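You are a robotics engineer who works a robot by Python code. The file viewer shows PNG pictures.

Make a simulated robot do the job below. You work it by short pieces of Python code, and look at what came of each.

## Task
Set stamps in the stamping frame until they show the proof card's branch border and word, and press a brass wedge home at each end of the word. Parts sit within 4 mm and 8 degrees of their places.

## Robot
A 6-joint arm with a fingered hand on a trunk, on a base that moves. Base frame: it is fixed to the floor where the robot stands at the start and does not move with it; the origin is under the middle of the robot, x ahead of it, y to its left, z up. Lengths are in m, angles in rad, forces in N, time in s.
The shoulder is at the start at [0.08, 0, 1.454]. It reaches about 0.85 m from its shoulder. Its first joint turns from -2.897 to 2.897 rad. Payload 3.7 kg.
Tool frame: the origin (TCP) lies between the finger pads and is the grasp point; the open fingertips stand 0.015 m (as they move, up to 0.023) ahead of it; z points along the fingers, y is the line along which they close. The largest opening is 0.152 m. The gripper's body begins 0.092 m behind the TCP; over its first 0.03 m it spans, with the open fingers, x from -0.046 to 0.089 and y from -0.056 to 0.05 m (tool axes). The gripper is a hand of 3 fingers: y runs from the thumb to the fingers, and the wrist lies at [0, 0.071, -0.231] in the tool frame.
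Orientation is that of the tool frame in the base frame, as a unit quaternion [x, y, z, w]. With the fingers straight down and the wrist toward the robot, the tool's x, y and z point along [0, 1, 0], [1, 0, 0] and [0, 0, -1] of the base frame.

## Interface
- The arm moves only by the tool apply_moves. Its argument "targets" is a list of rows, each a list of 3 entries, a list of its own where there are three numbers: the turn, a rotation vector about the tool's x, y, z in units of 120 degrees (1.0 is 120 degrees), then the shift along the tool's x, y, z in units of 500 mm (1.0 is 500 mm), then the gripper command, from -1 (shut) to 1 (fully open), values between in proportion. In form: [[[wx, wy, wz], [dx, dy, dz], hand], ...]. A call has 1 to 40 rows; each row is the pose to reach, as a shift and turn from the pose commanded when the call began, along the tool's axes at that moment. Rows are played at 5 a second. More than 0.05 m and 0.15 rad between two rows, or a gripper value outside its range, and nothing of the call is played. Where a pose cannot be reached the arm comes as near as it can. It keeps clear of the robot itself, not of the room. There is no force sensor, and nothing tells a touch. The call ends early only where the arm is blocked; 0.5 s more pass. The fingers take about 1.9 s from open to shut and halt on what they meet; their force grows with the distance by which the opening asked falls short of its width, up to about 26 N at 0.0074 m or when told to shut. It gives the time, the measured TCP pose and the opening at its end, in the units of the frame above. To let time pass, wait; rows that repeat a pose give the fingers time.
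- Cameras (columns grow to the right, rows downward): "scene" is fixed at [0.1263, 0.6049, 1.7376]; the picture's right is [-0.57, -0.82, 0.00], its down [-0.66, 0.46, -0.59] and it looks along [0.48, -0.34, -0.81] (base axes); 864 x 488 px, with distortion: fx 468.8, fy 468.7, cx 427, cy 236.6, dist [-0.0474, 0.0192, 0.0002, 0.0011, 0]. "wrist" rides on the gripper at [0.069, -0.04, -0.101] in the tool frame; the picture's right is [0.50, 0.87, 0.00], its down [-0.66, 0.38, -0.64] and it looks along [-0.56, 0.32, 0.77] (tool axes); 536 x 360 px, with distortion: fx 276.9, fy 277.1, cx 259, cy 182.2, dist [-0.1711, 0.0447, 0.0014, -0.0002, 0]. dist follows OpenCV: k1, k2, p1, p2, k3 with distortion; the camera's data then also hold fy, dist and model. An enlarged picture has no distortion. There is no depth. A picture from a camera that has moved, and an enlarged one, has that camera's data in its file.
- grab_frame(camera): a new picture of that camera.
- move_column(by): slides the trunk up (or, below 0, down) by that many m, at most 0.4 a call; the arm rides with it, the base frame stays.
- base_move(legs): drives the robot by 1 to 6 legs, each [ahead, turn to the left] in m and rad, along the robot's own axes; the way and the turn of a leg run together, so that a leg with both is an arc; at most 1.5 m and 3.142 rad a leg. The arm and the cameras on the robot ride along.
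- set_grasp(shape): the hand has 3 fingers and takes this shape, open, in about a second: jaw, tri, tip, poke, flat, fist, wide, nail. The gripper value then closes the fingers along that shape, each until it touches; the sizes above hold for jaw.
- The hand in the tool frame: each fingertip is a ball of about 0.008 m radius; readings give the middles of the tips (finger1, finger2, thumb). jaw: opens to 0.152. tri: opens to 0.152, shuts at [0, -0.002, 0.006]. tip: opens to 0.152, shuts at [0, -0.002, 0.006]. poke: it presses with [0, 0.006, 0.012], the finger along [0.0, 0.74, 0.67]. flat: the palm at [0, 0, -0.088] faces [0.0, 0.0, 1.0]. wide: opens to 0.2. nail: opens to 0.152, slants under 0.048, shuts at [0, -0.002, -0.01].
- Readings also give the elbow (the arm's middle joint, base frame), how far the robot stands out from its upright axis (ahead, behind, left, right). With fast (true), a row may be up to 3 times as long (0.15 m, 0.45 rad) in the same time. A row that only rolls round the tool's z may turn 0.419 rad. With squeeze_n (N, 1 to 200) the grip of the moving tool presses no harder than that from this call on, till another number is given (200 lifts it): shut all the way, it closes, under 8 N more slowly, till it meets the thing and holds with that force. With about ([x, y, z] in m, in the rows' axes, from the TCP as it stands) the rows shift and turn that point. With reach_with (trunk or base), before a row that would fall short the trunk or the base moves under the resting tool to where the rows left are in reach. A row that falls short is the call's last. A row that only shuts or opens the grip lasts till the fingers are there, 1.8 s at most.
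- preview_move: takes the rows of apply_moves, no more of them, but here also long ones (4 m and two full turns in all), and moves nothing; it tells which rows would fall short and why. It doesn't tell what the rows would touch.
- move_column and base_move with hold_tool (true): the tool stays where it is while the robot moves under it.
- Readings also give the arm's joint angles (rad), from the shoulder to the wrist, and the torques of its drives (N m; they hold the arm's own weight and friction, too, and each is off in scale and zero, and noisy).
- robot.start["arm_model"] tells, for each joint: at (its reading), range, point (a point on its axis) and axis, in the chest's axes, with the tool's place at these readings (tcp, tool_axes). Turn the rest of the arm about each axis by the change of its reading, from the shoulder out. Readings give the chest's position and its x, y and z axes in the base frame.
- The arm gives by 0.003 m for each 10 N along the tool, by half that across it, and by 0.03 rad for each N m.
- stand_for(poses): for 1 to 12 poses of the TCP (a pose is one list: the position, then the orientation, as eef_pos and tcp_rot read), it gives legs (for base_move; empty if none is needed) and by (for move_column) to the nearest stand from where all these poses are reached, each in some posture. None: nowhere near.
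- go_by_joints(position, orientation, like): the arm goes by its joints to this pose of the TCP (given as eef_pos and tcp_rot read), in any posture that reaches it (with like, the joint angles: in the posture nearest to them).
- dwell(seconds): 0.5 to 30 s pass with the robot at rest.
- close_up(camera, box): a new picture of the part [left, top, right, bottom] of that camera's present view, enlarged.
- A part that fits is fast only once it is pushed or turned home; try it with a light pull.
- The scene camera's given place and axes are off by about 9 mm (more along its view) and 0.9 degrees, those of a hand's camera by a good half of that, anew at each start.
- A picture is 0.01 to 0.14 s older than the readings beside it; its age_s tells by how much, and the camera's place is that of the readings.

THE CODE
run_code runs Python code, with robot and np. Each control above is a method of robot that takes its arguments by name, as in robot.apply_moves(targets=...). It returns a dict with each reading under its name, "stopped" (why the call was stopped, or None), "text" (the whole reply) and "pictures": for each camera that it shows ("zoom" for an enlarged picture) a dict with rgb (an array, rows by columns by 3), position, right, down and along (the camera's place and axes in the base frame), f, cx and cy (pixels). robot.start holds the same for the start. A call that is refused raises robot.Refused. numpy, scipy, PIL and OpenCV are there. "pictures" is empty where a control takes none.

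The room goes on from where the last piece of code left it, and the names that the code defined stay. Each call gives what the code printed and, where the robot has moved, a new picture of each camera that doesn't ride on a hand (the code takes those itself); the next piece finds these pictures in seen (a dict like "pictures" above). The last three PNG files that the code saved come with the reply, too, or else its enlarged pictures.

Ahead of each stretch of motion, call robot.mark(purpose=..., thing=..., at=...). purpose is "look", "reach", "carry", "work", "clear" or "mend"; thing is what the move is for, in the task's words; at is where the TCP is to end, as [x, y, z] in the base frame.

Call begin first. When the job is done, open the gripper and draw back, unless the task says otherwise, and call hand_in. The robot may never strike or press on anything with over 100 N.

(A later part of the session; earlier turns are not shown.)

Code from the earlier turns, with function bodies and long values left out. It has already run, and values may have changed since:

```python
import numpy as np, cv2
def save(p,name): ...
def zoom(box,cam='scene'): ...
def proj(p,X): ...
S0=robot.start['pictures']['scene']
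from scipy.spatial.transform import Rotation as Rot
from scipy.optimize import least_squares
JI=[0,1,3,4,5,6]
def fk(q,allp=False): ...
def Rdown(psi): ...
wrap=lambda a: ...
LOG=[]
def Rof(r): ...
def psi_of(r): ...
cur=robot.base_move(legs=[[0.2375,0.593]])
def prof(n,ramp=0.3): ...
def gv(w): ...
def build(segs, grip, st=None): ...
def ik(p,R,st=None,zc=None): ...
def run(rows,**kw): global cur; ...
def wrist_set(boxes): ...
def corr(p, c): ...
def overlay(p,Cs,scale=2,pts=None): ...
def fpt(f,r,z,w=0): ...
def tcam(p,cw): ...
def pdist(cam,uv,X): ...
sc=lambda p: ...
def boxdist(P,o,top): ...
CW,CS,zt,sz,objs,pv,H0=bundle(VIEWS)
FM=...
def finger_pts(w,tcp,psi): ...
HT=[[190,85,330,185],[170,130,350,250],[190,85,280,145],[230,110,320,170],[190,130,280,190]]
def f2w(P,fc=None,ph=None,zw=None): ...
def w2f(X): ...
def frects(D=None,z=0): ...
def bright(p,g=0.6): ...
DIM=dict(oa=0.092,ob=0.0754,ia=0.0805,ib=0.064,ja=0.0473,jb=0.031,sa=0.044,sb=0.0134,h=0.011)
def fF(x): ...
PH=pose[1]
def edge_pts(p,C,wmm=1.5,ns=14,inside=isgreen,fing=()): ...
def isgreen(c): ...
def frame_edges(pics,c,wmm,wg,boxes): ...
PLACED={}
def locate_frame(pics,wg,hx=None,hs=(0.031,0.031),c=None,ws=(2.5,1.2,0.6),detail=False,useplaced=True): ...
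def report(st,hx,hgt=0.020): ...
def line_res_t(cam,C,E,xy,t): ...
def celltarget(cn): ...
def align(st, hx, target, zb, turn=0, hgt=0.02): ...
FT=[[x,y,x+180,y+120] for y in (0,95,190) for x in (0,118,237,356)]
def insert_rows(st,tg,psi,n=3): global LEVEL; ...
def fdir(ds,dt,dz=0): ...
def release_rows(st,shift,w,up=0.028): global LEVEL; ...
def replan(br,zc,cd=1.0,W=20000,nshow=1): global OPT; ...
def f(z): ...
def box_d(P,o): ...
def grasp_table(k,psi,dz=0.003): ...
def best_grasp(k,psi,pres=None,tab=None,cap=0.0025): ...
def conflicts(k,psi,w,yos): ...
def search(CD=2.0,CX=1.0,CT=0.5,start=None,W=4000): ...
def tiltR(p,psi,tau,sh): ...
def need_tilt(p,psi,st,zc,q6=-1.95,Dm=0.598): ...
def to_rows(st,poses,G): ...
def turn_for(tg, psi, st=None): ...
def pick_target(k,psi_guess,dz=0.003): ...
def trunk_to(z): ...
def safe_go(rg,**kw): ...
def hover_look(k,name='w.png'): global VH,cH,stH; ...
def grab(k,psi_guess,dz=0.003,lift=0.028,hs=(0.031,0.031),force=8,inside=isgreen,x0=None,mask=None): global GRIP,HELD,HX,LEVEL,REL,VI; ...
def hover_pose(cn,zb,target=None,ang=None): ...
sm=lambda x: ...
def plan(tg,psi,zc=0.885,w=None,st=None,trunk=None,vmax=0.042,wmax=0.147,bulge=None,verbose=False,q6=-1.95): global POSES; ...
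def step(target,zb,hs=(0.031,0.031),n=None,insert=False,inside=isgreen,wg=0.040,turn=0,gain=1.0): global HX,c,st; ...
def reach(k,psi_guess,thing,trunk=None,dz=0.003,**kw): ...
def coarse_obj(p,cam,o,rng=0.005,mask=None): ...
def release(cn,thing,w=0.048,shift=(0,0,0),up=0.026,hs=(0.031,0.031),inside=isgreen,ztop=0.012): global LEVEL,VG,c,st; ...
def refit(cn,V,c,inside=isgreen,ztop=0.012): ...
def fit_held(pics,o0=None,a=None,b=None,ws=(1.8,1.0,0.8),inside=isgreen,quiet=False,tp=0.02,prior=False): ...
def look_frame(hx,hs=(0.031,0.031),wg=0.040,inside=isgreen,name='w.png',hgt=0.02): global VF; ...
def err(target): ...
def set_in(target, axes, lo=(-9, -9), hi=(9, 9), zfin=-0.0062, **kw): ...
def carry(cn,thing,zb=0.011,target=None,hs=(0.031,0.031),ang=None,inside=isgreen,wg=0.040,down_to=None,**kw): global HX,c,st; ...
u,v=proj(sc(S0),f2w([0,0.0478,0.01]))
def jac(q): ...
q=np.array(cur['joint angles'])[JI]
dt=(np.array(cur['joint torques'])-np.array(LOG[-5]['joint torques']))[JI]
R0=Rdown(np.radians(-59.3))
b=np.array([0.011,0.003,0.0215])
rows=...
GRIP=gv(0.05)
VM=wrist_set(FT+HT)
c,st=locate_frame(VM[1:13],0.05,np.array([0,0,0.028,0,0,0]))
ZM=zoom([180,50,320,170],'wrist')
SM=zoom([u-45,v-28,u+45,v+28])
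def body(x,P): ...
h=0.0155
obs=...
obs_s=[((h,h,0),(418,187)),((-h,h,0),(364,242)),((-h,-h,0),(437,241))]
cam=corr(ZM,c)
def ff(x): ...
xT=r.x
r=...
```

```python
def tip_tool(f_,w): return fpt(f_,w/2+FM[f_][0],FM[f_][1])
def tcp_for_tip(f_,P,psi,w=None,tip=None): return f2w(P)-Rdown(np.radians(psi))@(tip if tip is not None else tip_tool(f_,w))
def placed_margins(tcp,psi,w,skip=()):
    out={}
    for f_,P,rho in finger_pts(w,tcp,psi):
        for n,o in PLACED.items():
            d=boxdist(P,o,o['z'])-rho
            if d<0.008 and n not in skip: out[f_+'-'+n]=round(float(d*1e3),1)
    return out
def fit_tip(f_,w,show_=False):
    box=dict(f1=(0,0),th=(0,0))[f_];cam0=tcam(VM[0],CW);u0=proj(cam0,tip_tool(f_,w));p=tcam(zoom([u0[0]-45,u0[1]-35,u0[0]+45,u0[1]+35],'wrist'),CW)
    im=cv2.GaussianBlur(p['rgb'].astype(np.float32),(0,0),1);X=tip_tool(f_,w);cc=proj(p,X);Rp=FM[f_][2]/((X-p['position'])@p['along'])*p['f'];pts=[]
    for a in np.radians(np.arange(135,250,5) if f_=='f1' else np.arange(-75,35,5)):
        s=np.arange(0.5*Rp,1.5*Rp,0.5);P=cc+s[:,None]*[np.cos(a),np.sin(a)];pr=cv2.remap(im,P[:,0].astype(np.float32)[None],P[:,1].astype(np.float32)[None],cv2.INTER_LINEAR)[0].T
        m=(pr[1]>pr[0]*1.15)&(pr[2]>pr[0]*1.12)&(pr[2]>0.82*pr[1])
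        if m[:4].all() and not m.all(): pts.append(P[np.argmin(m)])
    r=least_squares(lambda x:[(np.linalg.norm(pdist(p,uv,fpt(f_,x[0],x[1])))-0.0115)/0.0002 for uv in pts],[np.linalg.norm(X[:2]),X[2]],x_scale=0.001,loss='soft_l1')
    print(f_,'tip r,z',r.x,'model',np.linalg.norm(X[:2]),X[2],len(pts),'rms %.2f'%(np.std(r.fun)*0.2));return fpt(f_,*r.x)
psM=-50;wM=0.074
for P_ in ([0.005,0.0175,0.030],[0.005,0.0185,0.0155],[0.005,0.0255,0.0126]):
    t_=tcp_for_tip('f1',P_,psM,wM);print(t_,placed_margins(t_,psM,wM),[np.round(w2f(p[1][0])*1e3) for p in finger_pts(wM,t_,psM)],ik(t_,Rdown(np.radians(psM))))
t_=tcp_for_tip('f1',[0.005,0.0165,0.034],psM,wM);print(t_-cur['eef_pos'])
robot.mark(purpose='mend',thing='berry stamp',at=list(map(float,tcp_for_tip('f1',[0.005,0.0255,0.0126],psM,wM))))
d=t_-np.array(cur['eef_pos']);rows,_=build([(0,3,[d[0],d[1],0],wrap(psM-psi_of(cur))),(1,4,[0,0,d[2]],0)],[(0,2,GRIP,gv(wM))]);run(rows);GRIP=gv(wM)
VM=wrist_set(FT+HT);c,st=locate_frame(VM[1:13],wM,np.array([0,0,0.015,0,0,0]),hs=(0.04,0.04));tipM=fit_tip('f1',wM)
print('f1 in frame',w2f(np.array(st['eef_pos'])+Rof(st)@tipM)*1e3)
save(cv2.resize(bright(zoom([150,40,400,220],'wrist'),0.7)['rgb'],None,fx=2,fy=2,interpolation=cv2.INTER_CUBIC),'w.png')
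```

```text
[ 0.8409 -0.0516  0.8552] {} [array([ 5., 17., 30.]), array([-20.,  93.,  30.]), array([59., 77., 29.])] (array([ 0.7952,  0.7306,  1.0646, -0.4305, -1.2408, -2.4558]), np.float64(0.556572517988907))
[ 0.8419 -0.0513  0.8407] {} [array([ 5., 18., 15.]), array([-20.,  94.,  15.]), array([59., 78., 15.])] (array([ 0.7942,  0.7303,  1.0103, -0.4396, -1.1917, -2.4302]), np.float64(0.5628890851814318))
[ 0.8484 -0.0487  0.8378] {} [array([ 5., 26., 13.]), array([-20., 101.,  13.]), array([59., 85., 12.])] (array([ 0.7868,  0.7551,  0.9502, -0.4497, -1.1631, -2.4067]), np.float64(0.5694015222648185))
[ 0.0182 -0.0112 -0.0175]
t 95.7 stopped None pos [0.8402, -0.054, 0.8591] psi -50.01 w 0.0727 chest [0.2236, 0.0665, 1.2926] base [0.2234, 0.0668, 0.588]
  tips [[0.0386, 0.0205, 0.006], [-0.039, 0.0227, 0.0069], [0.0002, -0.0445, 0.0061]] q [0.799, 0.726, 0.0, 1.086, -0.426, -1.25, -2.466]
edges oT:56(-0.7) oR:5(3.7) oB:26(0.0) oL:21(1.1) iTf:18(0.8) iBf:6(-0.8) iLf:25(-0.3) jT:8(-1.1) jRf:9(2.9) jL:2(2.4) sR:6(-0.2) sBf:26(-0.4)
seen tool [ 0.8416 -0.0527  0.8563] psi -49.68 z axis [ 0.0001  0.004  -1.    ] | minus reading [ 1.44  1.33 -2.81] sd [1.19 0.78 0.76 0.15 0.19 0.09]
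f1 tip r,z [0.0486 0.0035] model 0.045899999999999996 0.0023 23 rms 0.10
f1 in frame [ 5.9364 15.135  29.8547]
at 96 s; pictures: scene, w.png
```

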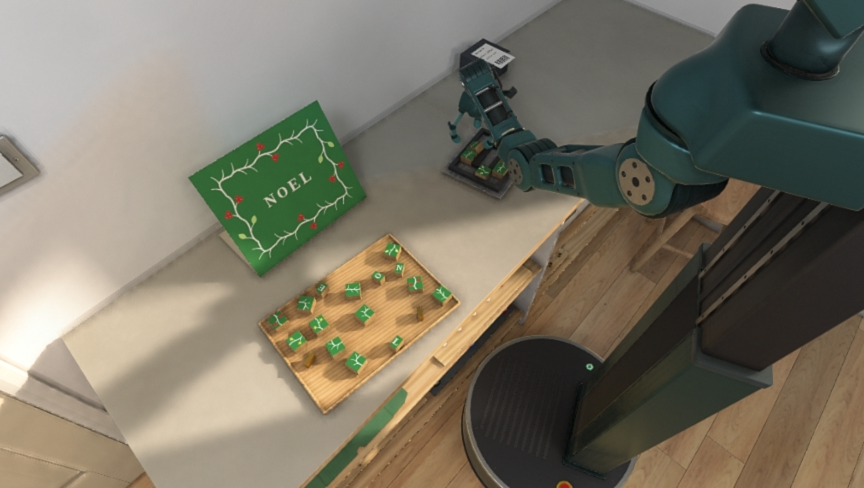

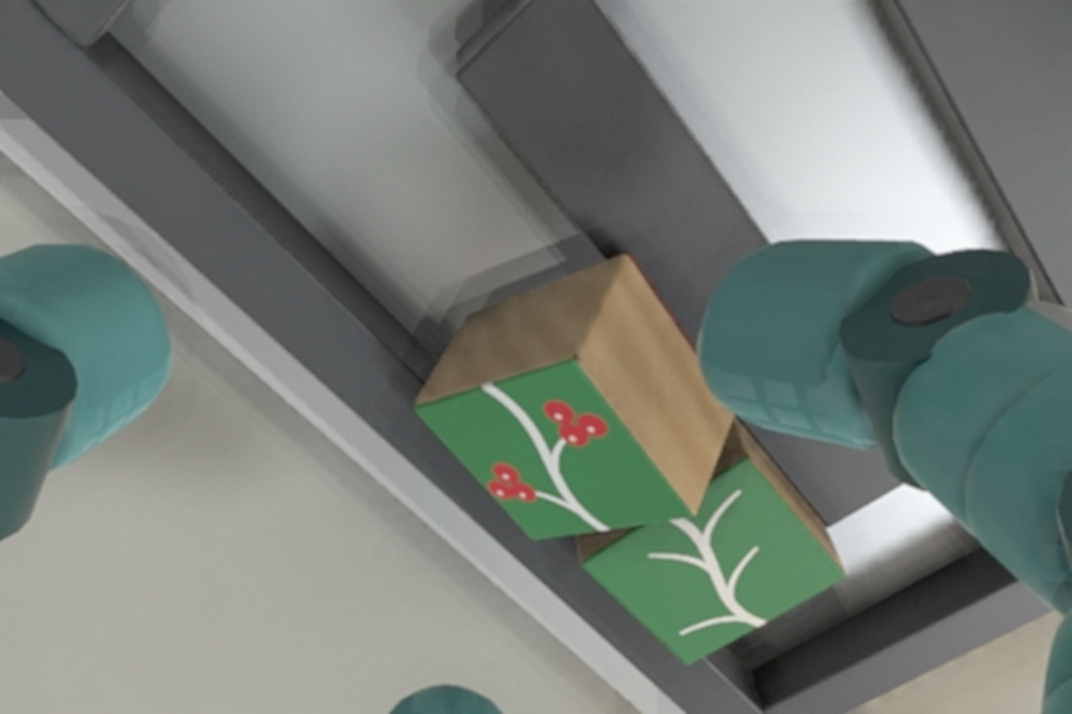

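```python
def tip_now(tip): return w2f(np.array(st['eef_pos'])+Rof(st)@tip)
def tip_path(tip,pts,grip=None):
    a=tip_now(tip);R0=Rof(st)
    return [[[0,0,0],list(map(float,R0.T@fdir(*(np.array(p)*1e-3-a))/0.5)),GRIP if grip is None else grip] for p in pts]
def look_m(tip,w,box=(150,40,400,220),hx=np.array([0,0,0.0,0,0,0])):
    global VM,c,st
    VM=wrist_set(FT+HT);c,st=locate_frame(VM[1:13],w,hx,hs=(0.04,0.04));print('tip in frame',tip_now(tip)*1e3,'torques',cur['joint torques'])
    save(cv2.resize(bright(zoom(list(box),'wrist'),0.7)['rgb'],None,fx=2,fy=2,interpolation=cv2.INTER_CUBIC),'w.png')
run(tip_path(tipM,[(5.5,16.5,23),(5,18,17),(5,19.5,15.2),(5,22,14),(5,24,13),(5,25.3,12.6),(5,25.3,12.6),(5,21,13),(5,19,14)]))
look_m(tipM,wM);save(bright(zoom([u-45,v-28,u+45,v+28]),0.7),'s.png')
```

```text
t 97.7 stopped None pos [0.8437, -0.0496, 0.8436] psi -50.01 w 0.0738 chest [0.2234, 0.0665, 1.2926] base [0.2234, 0.0668, 0.588]
  tips [[0.04, 0.0229, 0.0062], [-0.039, 0.0227, 0.0069], [0.0002, -0.0445, 0.0061]] q [0.792, 0.73, 0.0, 1.018, -0.44, -1.196, -2.431]
edges oT:50(-0.3) oR:11(0.1) iTf:19(1.1) jT:11(-1.1) jRf:13(0.1) sR:5(-3.2) sBf:30(-0.1)
seen tool [ 0.8449 -0.0496  0.8402] psi -49.85 z axis [ 0.0049 -0.0039 -1.    ] | minus reading [ 1.2   0.04 -3.44] sd [2.18 1.89 1.47 0.32 0.29 0.1 ]
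tip in frame [ 4.1321 19.3515 13.5755] torques [0.8, 11.09, -0.62, 4.71, -0.49, 0.34, 0.12]
at 98 s; pictures: scene, w.png, s.png
```

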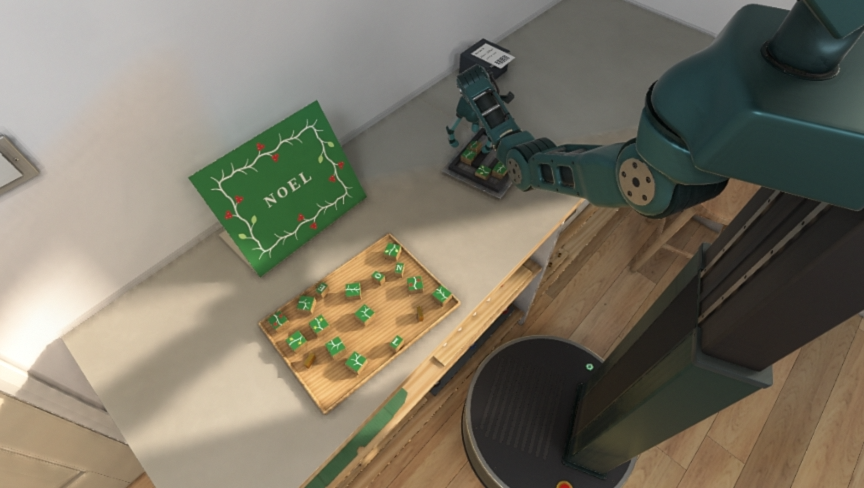

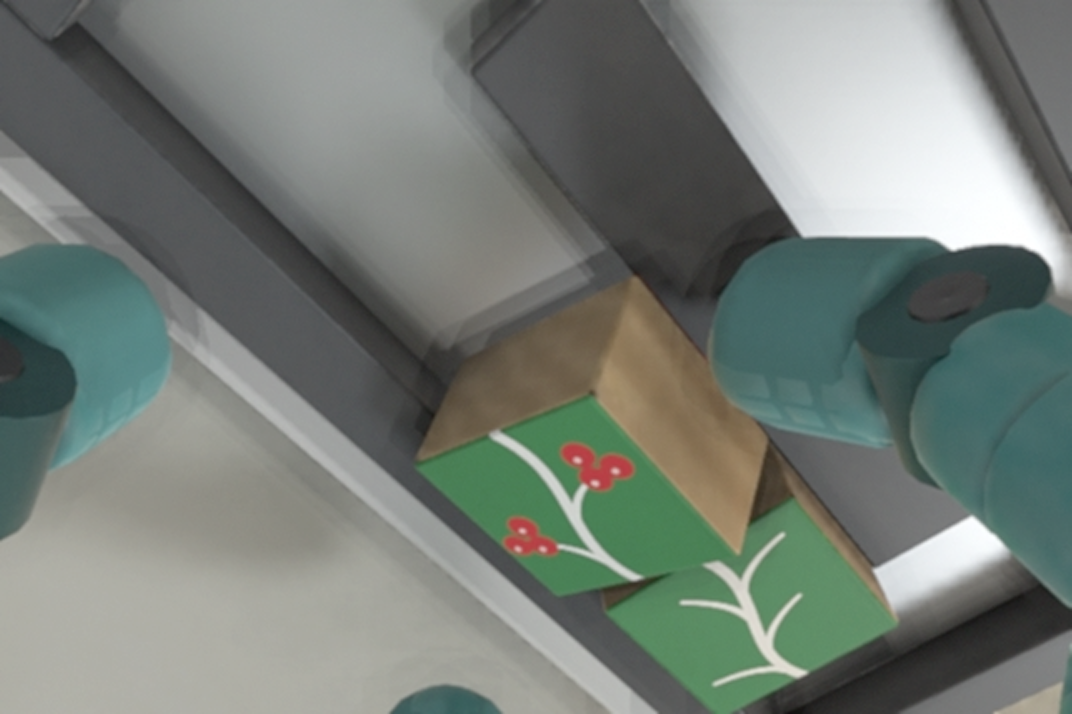

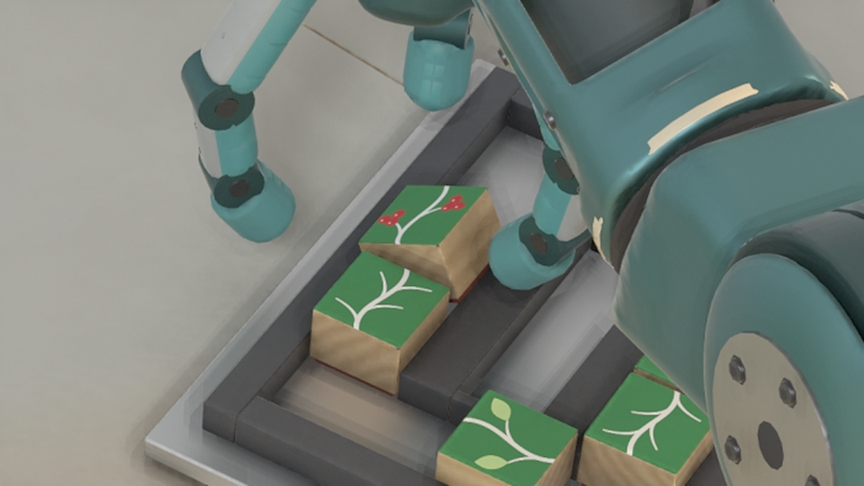

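```python
def fit_tilted(box,obs,x0):
    cam=corr(zoom(list(box),'wrist'),c)
    r=least_squares(lambda x:np.concatenate([pdist(cam,(np.array(uv)+.5)/2-.5,body(x,P)) for P,uv in obs])/0.0002,x0,x_scale=0.001);x=r.x;print(x[:3]*1e3,np.degrees(x[3:]),np.round(r.fun,1))
    for nm,P in dict(top_far=(0,h,0),top_near=(0,-h,0),wood_far=(0,h,-0.02),wood_near=(0,-h,-0.02),foot_far=(0,0.013,-0.0235),foot_near=(0,-0.013,-0.0235)).items(): print(nm,np.round(w2f(body(x,P))*1e3,1))
    return x
xT=fit_tilted((150,40,400,220),[((h,-h,0),(592,393)),((-h,-h,0),(739,553)),((-h,h,0),(555,596)),((h,h,0),(417,464)),((h,-h,-0.02),(636,276)),((-h,-h,-0.02),(768,438))],xT)
tipM=fit_tip('f1',wM);print(tip_now(tipM)*1e3)
save(cv2.resize(bright(zoom([240,85,330,145],'wrist'),0.6)['rgb'],None,fx=2,fy=2,interpolation=cv2.INTER_CUBIC),'w.png')
save(cv2.resize(bright(zoom([u-12,v-10,u+12,v+8]),0.6)['rgb'][120:360,280:620],None,fx=3,fy=3,interpolation=cv2.INTER_CUBIC),'s.png')
```

```text
[ 2.3698 53.9742 13.4532] [-25.2379  -0.1673  -0.4512] [-0.8 -0.3 -0.2 -0.1  0.7  0.6 -2.  -0.1 -0.5  1.3 -0.8 -0.1  0.4  0.1  0.   1.2  0.4  0.2]
top_far [ 2.5 68.   6.8]
top_near [ 2.2 40.  20.1]
wood_far [  2.5  59.5 -11.2]
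wood_near [ 2.3 31.4  2. ]
foot_far [  2.5  55.7 -13.3]
foot_near [ 2.3 32.2 -2.3]
f1 tip r,z [0.0499 0.0031] model 0.045899999999999996 0.0023 23 rms 0.07
[ 3.8602 18.02   13.9548]
at 98 s; pictures: w.png, s.png
```

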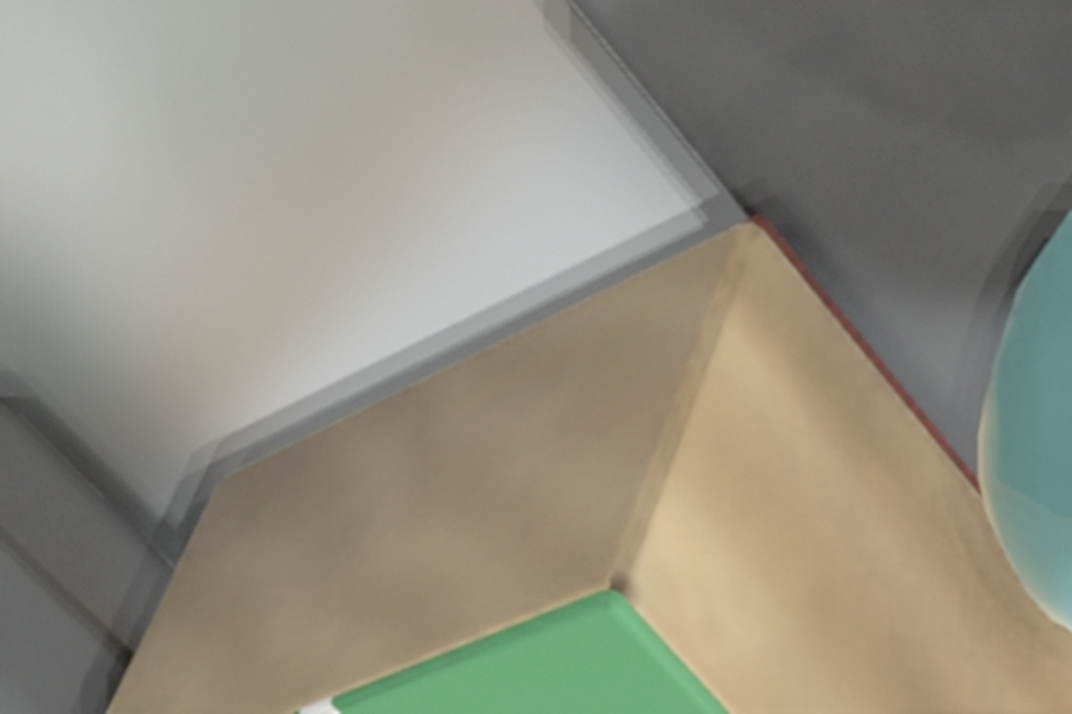

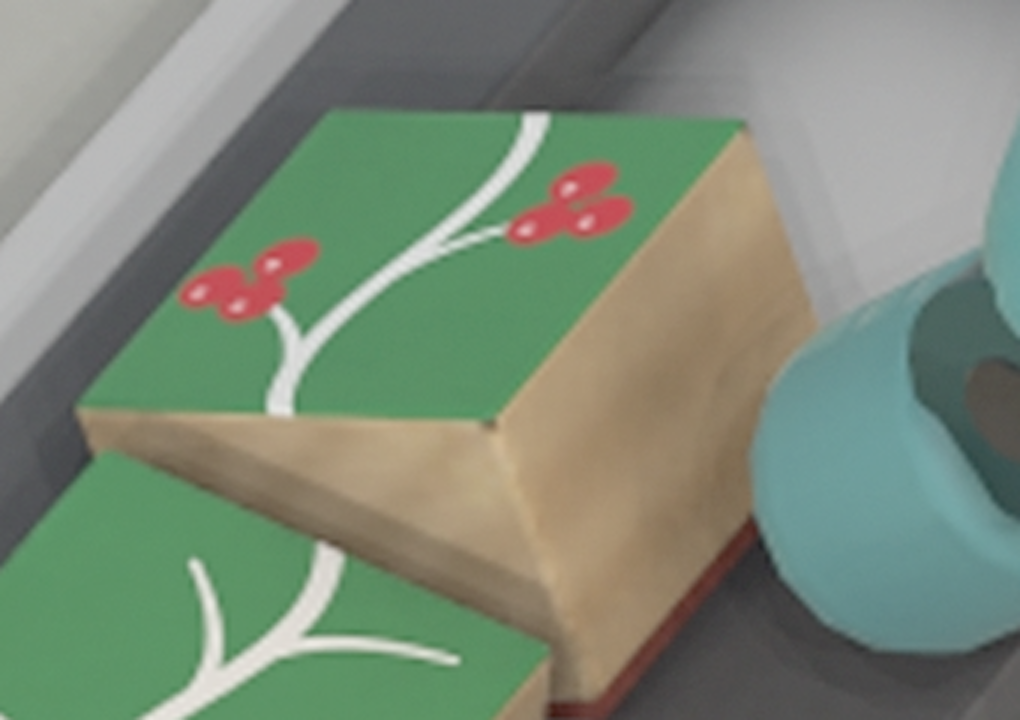

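```python
run(tip_path(tipM,[(3,20,17),(3,23,19),(3,25.5,18.5),(3,27,16.5),(3,28,14.5),(3,28.3,12.7),(3,28.3,12.6),(3,23,12.8),(3,18,14)]))
look_m(tipM,wM);save(bright(zoom([u-45,v-28,u+45,v+28]),0.7),'s.png')
```

```text
t 99.9 stopped None pos [0.8438, -0.0494, 0.8433] psi -50.01 w 0.0723 chest [0.2234, 0.0665, 1.2926] base [0.2234, 0.0668, 0.588]
  tips [[0.0378, 0.0219, 0.006], [-0.039, 0.0227, 0.0069], [0.0002, -0.0445, 0.0061]] q [0.792, 0.731, 0.0, 1.016, -0.44, -1.194, -2.429]
edges oT:47(-0.2) oR:10(0.0) iTf:19(1.1) jT:11(-1.0) jRf:11(0.1) sR:5(-3.3) sBf:30(-0.1)
seen tool [ 0.8449 -0.0495  0.8399] psi -49.85 z axis [ 0.0049 -0.0031 -1.    ] | minus reading [ 1.05 -0.09 -3.39] sd [1.95 1.84 1.41 0.31 0.26 0.09]
tip in frame [ 3.7849 17.9952 13.6899] torques [0.74, 11.71, -1.01, 4.15, -0.51, 0.46, 0.16]
at 100 s; pictures: scene, w.png, s.png
```

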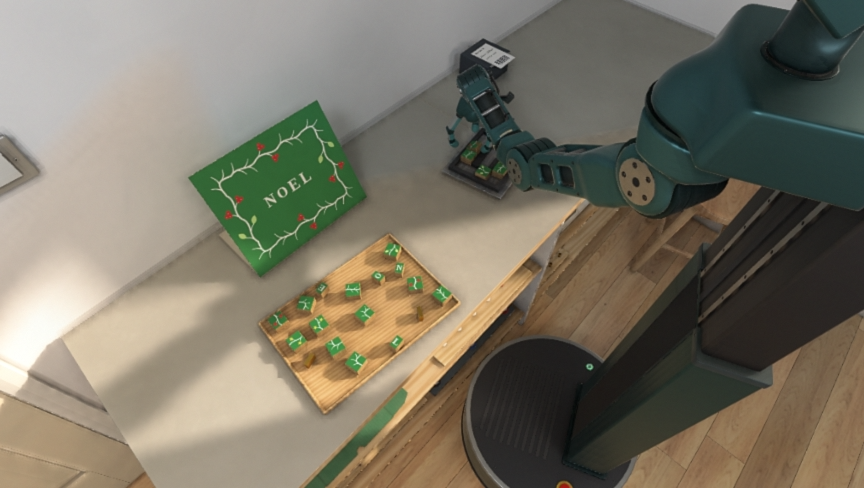

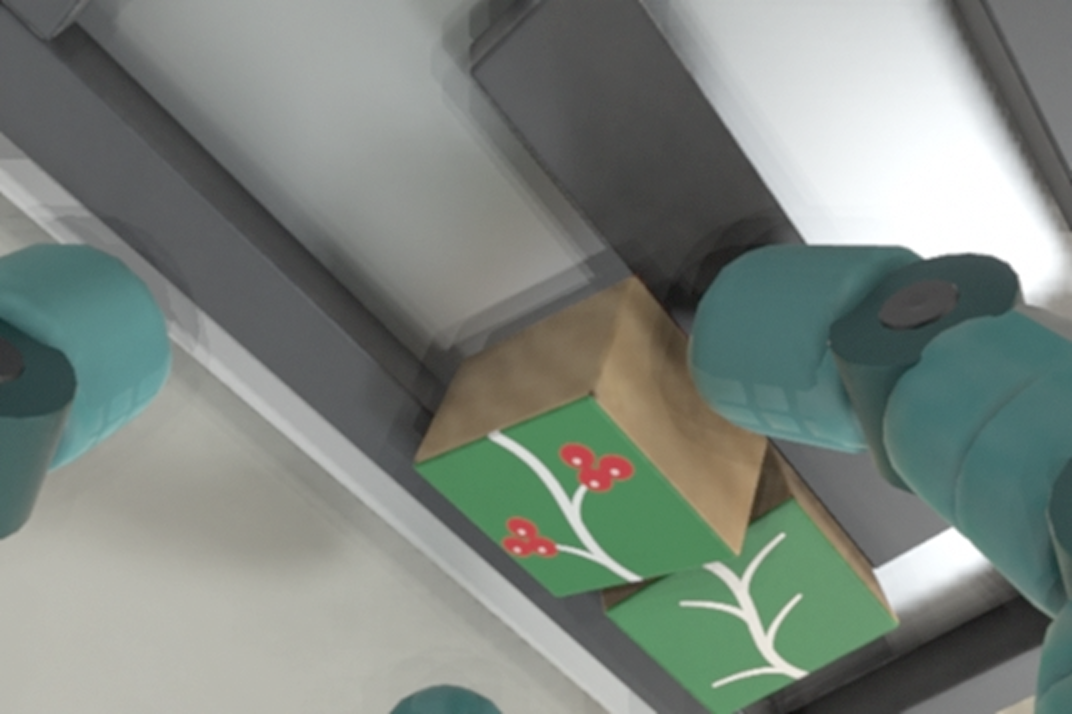

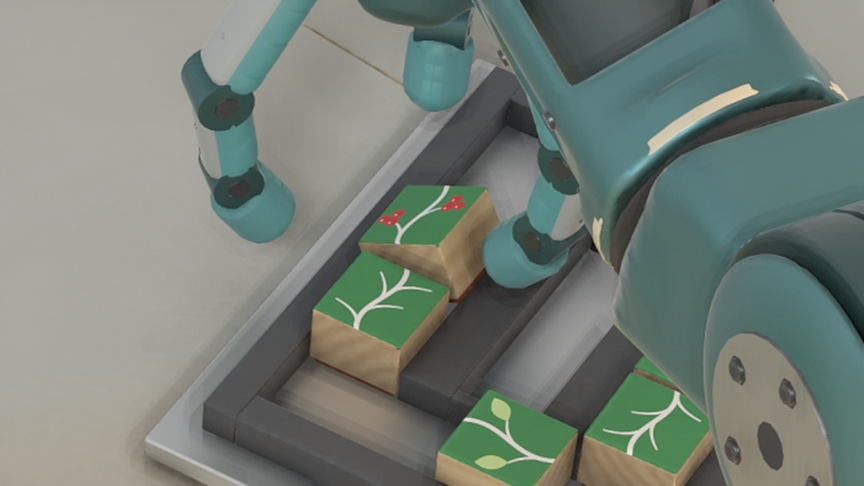

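```python
def force(ref):
    q=np.array(cur['joint angles'])[JI];dt=(np.array(cur['joint torques'])-np.array(ref))[JI];F=np.linalg.lstsq(jac(q).T,dt,rcond=None)[0];print('force about',np.round(F,0));return F
tipM=fit_tip('f1',wM);TQ0=list(cur['joint torques'])
run(tip_path(tipM,[(3,21,24),(3,27,33),(2.5,35,36),(2.5,37,34),(2.5,37,31),(2.5,37,28),(2.5,37,25.5),(2.5,37,24),(2.5,37,24)]))
force(TQ0);look_m(tipM,wM);save(bright(zoom([u-45,v-28,u+45,v+28]),0.7),'s.png')
```

```text
f1 tip r,z [0.0475 0.0041] model 0.045899999999999996 0.0023 23 rms 0.09
t 102.2 stopped None pos [0.8607, -0.0415, 0.8566] psi -49.87 w 0.0727 chest [0.2231, 0.0669, 1.2926] base [0.2234, 0.0668, 0.588]
  tips [[0.0366, 0.0214, 0.0061], [-0.039, 0.0227, 0.0069], [0.0002, -0.0445, 0.0061]] q [0.77, 0.798, 0.0, 0.935, -0.456, -1.192, -2.405]
force about [-2.  0. -3.]
edges oT:39(-0.6) oR:1(1.4) oL:14(0.5) iTf:11(0.7) iLf:20(-0.8) jRf:4(0.1) sT:22(-0.4) sBf:17(-2.3)
seen tool [ 0.8609 -0.0418  0.8549] psi -49.68 z axis [-0.0005  0.005  -1.    ] | minus reading [ 0.23 -0.35 -1.72] sd [1.24 1.49 0.66 0.23 0.21 0.15]
tip in frame [ 3.1684 38.0543 27.8538] torques [1.42, 9.29, -1.07, 2.9, -0.48, -0.05, 0.06]
at 102 s; pictures: scene, w.png, s.png
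```

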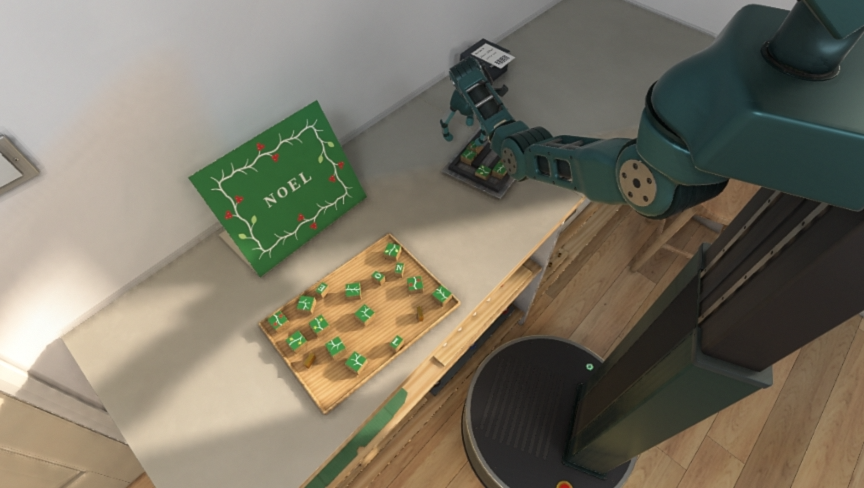

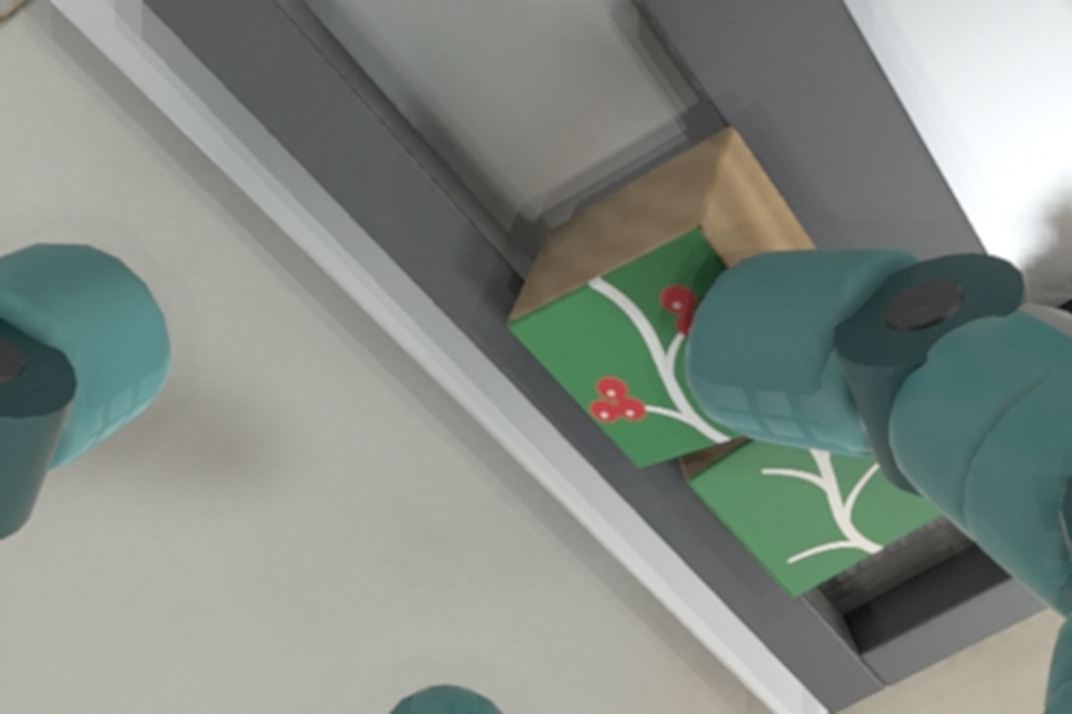

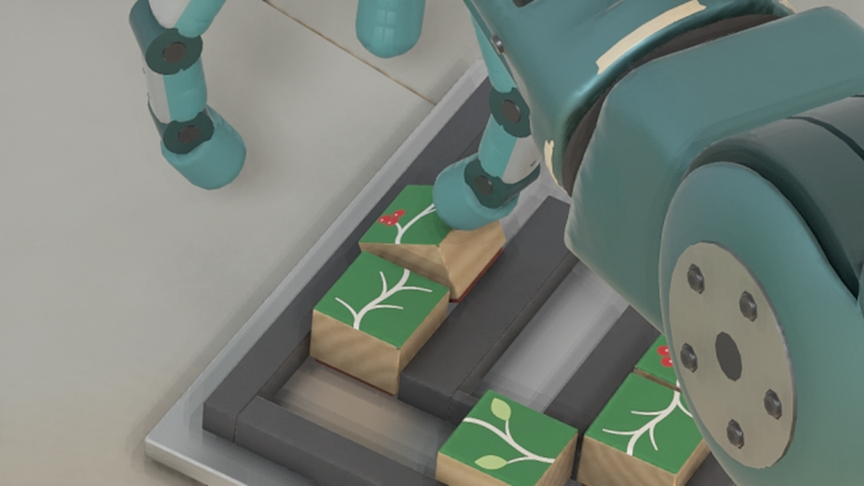

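```python
def rel_path(pts,grip=None):
    R0=Rof(cur);return [[[0,0,0],list(map(float,R0.T@fdir(*(np.array(p)*1e-3))/0.5)),GRIP if grip is None else grip] for p in pts]
run(rel_path([(0,0.5,-2),(0,1,-4),(0,1.5,-5.5),(0,1.5,-5.5)]))
force(TQ0);look_m(tipM,wM);save(bright(zoom([u-45,v-28,u+45,v+28]),0.7),'s.png')
```

```text
t 103.4 stopped None pos [0.8619, -0.0421, 0.8569] psi -49.87 w 0.0737 chest [0.2221, 0.0678, 1.2942] base [0.2234, 0.0668, 0.588]
  tips [[0.0388, 0.0216, 0.006], [-0.039, 0.0227, 0.0069], [0.0002, -0.0445, 0.0061]] q [0.766, 0.815, 0.0, 0.897, -0.466, -1.178, -2.395]
force about [ -2.  -1. -10.]
edges oT:40(-0.7) oL:16(0.5) iTf:12(0.7) iLf:16(-0.6) jRf:4(0.2) sT:22(-0.1) sBf:15(-2.4)
seen tool [ 0.8631 -0.0415  0.8548] psi -49.69 z axis [-0.0039 -0.     -1.    ] | minus reading [ 1.18  0.61 -2.11] sd [1.1  1.37 0.6  0.21 0.18 0.13]
tip in frame [ 3.6375 40.1731 27.9653] torques [2.14, 5.54, -0.97, 0.76, -0.21, -0.19, 0.13]
at 103 s; pictures: scene, w.png, s.png
```

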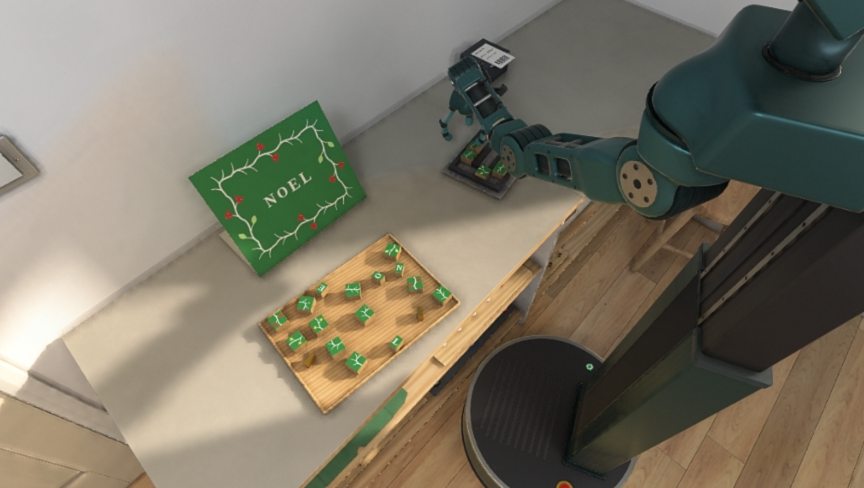

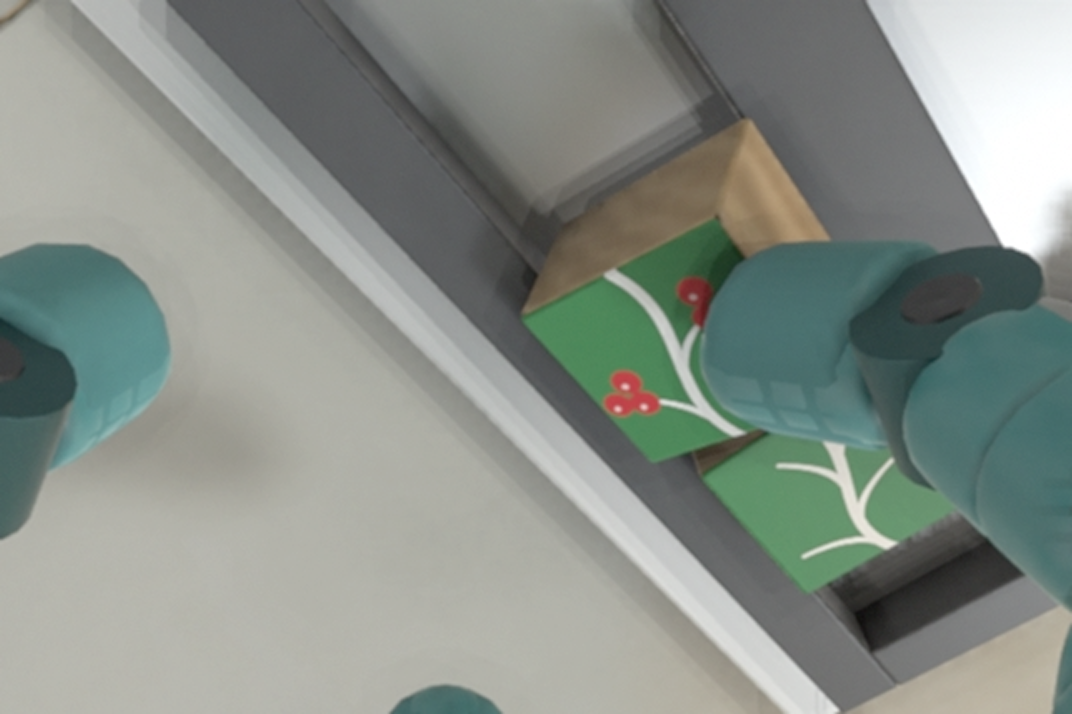

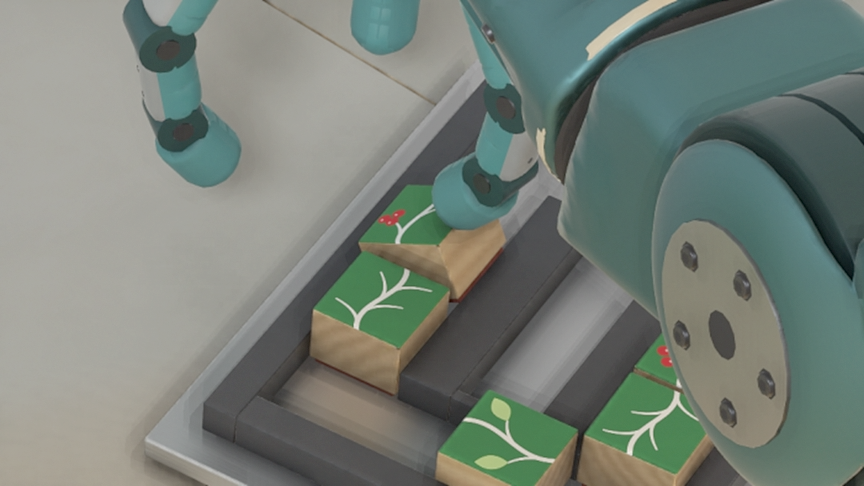

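```python
xT=fit_tilted((150,40,400,220),[((h,-h,0),(717,215)),((-h,h,0),(651,462)),((h,h,0),(523,316)),((h,-h,-0.02),(749,118))],xT)
print('tcp in frame',w2f(st['eef_pos'])*1e3)
tp=fit_tip('f1',wM);print(tip_now(tp)*1e3,'reading tip',tip_now(np.array(cur['fingertips'][0]))*1e3)
A=zoom([265,45,355,105],'wrist');Bz=zoom([250,85,340,145],'wrist')
def box_overlay(p,x):
    Cs=[body(x,np.array([[a,a,z],[a,-a,z],[-a,-a,z],[-a,a,z]])) for a,z in ((h,0),(h,-0.02))]
    return overlay(bright(corr(p,c),0.6),Cs+[f2w(r) for r in frects().values()],2)
save(box_overlay(A,xT),'w.png');save(box_overlay(Bz,xT),'w2.png')
S5=zoom([u-20,v-18,u+20,v+8]);save(cv2.resize(bright(S5,0.6)['rgb'][60:340,220:640],None,fx=2.5,fy=2.5,interpolation=cv2.INTER_CUBIC),'s.png');print(S5['f'])
```

```text
[ 2.6428 53.5178 13.686 ] [-25.0737   1.1329  -0.2598] [-0.3  0.   0.  -0.5  0.   0.   0.6 -0.5 -0.2  0.2  0.4  0.1]
top_far [ 2.6 67.6  7.1]
top_near [ 2.6 39.5 20.3]
wood_far [  2.2  59.1 -11. ]
wood_near [ 2.2 31.   2.1]
foot_far [  2.2  55.3 -13.1]
foot_near [ 2.2 31.8 -2.1]
tcp in frame [12.9607 86.7966 31.8771]
f1 tip r,z [0.0484 0.0022] model 0.045899999999999996 0.0023 23 rms 0.14
[ 3.4663 39.31   29.8886] reading tip [ 4.9286 43.0986 26.0484]
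6985.2
at 103 s; pictures: w.png, w2.png, s.png
```

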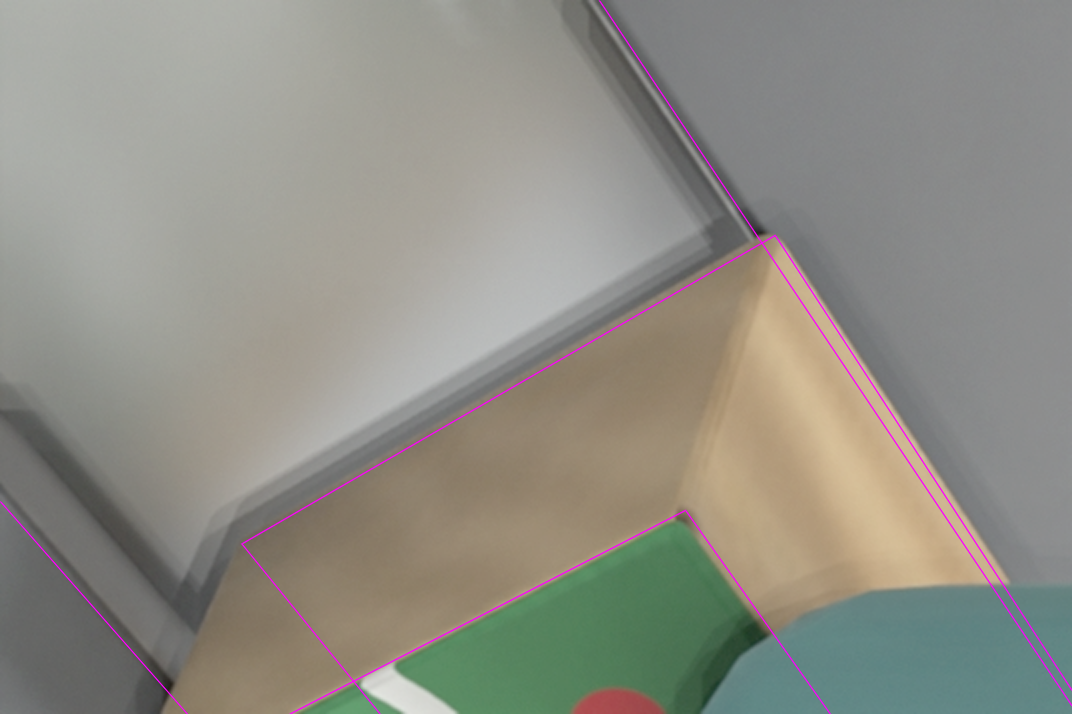

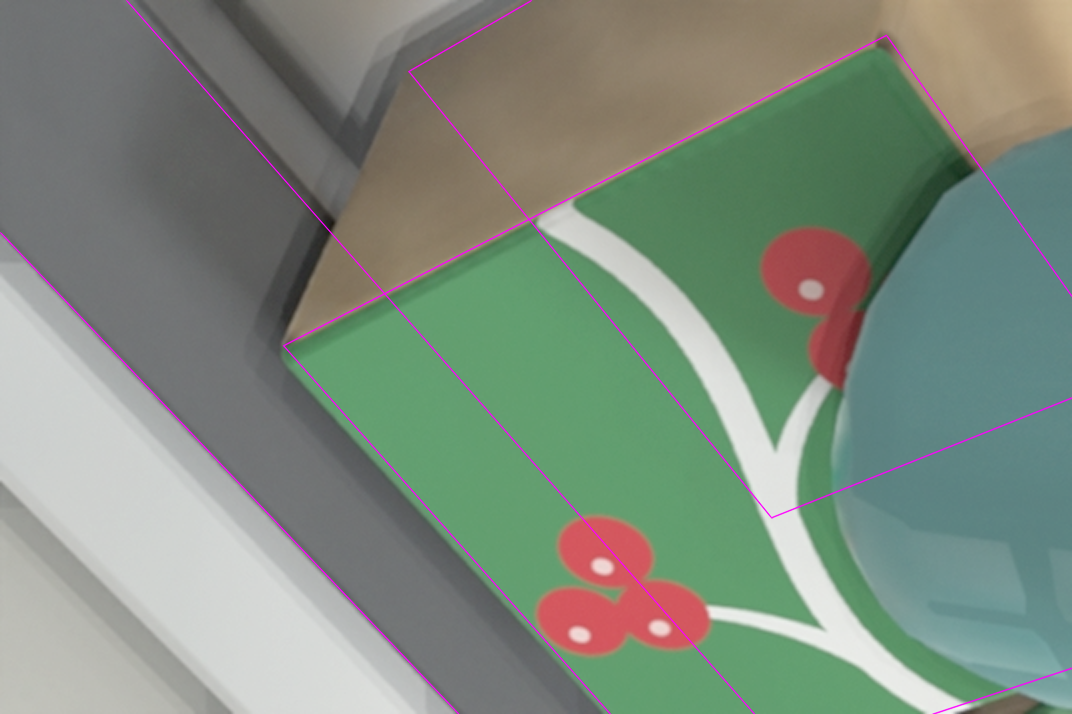

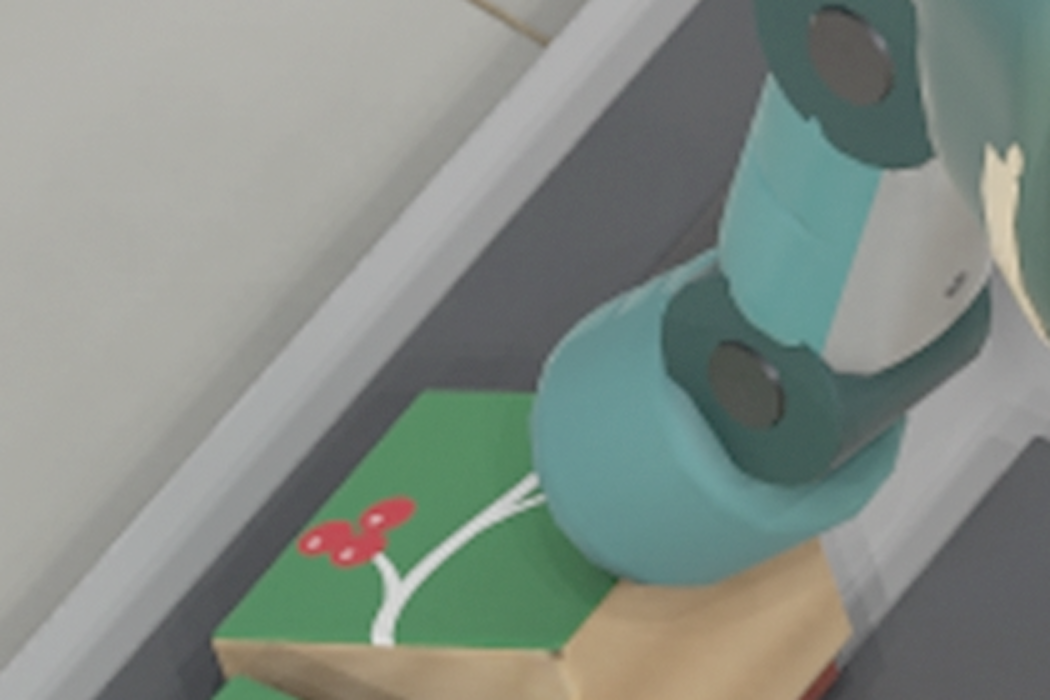

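```python
ES=fdir(1,0);ET=fdir(0,1);EZ=np.array([0,0,1.])
def pose_rows(st,poses,grips):
    return to_rows(st,[(p,0,R) for p,R in poses],grips)
def interp(p0,R0,p1,R1,n):
    v=Rot.from_matrix(R0.T@R1).as_rotvec();return [(p0+(p1-p0)*s,R0@Rot.from_rotvec(v*s).as_matrix()) for s in prof(n,0.3)]
def pinch_pose(mid,roll,r=0.0309,psi=None):
    R=Rot.from_rotvec(ES*np.radians(roll)).as_matrix()@Rdown(np.radians(PH-90 if psi is None else psi));return f2w(np.array(mid)*1e-3)-R@np.array([0,r/2,0.003]),R
pG,RG_=pinch_pose((3,52.05,14.9),-7.7)
print([np.round(w2f(pG+RG_@fpt(f_,0.0309,0.003))*1e3,1) for f_ in ('f1','f2','th')],ik(pG,RG_))
pR,RR_=pinch_pose((3,50,16),8);print(ik(pR,RR_))
robot.mark(purpose='mend',thing='berry stamp',at=list(map(float,pG)))
p0=np.array(st['eef_pos']);R0=Rof(cur);st0=dict(cur,eef_pos=list(p0-[0,0,0.0075]))
pa=p0+[0,0,0.012];ph=pG+[0,0,0.022]
poses=[(p0+[0,0,0.001],R0),(pa,R0)]+interp(pa,R0,ph,RG_,5)
rows=pose_rows(st0,poses,[GRIP,GRIP]+list(np.linspace(GRIP,gv(0.052),4))+[gv(0.052)])
print(robot.preview_move(targets=rows)['text']);run(rows);GRIP=gv(0.052)
look_m(np.array([0,0.0176,0.003]),0.052,hx=np.array([0,0.015,0.02,0,0,0]))
t1=fit_tip('f1',0.052);t2=t1*[-1,1,1];print(tip_now(t1)*1e3,tip_now(t2)*1e3,'rot err deg',np.degrees(Rot.from_matrix(RG_@Rof(cur).T).as_rotvec()))
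```

```text
[array([ 3. , 25.5, 18.5]), array([ 3. , 78.6, 11.3]), array([49.3, 52. , 14.9])] (array([ 0.755 ,  0.9406,  0.5647, -0.6821, -1.2699, -2.0374]), np.float64(0.5990363203365942))
(array([ 0.8236,  0.6614,  1.133 , -0.5028, -1.2879, -2.1204]), np.float64(0.5480423567163383))
every row is in reach
fingertips at the last pose, as now bent (base frame): [[0.785, -0.053, 0.864], [0.857, -0.024, 0.853], [0.846, -0.101, 0.858]]
t 105.3 stopped None pos [0.8303, -0.0601, 0.8641] psi -68.40 w 0.0512 chest [0.2238, 0.0665, 1.2932] base [0.2234, 0.0668, 0.588]
  tips [[0.0301, 0.0173, 0.0052], [-0.0281, 0.0155, 0.0059], [-0.0011, -0.0333, 0.0059]] q [0.761, 0.873, 0.0, 0.806, -0.644, -1.398, -2.147]
edges oT:25(-0.8) oR:32(-0.2) oB:11(0.0) oL:15(0.5) iTf:10(-0.0) iRf:4(1.3) iBf:4(-0.7) iLf:13(-1.4) jT:10(0.1) sR:5(0.2)
seen tool [ 0.8299 -0.0612  0.8615] psi -68.81 z axis [-0.1146 -0.0245 -0.9931] | minus reading [-0.35 -1.07 -2.63] sd [1.43 1.33 0.9  0.28 0.25 0.13]
tip in frame [ 1.4042 48.5225 35.9026] torques [-0.43, 12.32, -0.8, 4.24, -0.69, 0.19, 0.13]
f1 tip r,z [0.0379 0.0029] model 0.0349 0.0023 23 rms 0.11
[-0.1036 15.9644 39.8255] [ 0.2415 81.1244 32.2347] rot err deg [-0.418   0.6132  0.0202]
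at 105 s; pictures: scene, w.png
```

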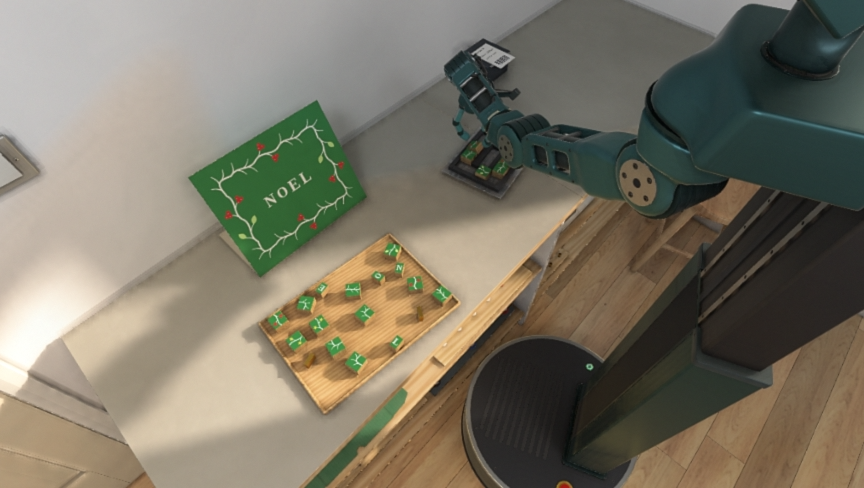

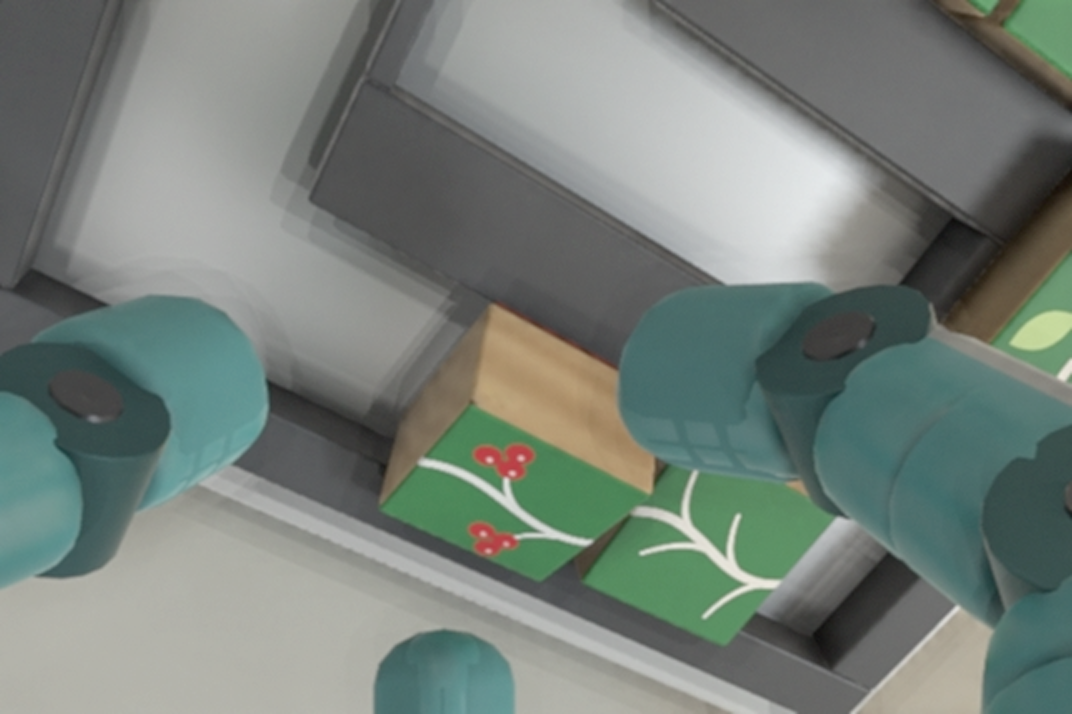

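```python
PM=np.array([0,0.01545,0.003]);a=tip_now(PM)*1e3;print(a)
rows=tip_path(PM,[(3,52.05,a[2]-4),(3,52.05,24),(3,52.05,18),(3,52.05,15.2),(3,52.05,15.2)]);rows+= [[rows[-1][0],rows[-1][1],gv(0.031)]]*2
TQ0=list(cur['joint torques']);run(rows,squeeze_n=10);GRIP=gv(0.031);force(TQ0)
look_m(PM,0.04,box=(190,90,390,230),hx=np.array([0,0.015,0.0,0,0,0]));save(bright(zoom([u-45,v-28,u+45,v+28]),0.7),'s.png')
```

```text
[ 3.5538 48.5064 35.8623]
t 107.5 stopped None pos [0.8328, -0.0578, 0.8436] psi -68.31 w 0.0333 chest [0.2236, 0.0665, 1.2932] base [0.2233, 0.0668, 0.588]
  tips [[0.0214, 0.0118, 0.0053], [-0.0197, 0.0125, 0.0048], [0.0004, -0.0173, 0.0029]] q [0.756, 0.899, 0.0, 0.672, -0.66, -1.316, -2.079]
force about [ 0. -1. -0.]
edges oT:11(0.4) oR:20(0.1) oB:4(-0.1) oL:1(0.0) iRf:4(-0.4) iBf:3(-0.7) iLf:9(0.4) jT:10(-0.5) sBf:34(-0.0)
seen tool [ 0.8346 -0.0593  0.8384] psi -68.60 z axis [-0.1414 -0.0132 -0.9899] | minus reading [ 1.85 -1.49 -5.23] sd [2.7  1.97 1.1  0.37 0.41 0.14]
tip in frame [ 3.4847 53.4514 13.0977] torques [0.09, 12.7, -1.04, 4.43, -0.59, 0.4, 0.2]
at 108 s; pictures: scene, w.png, s.png
```

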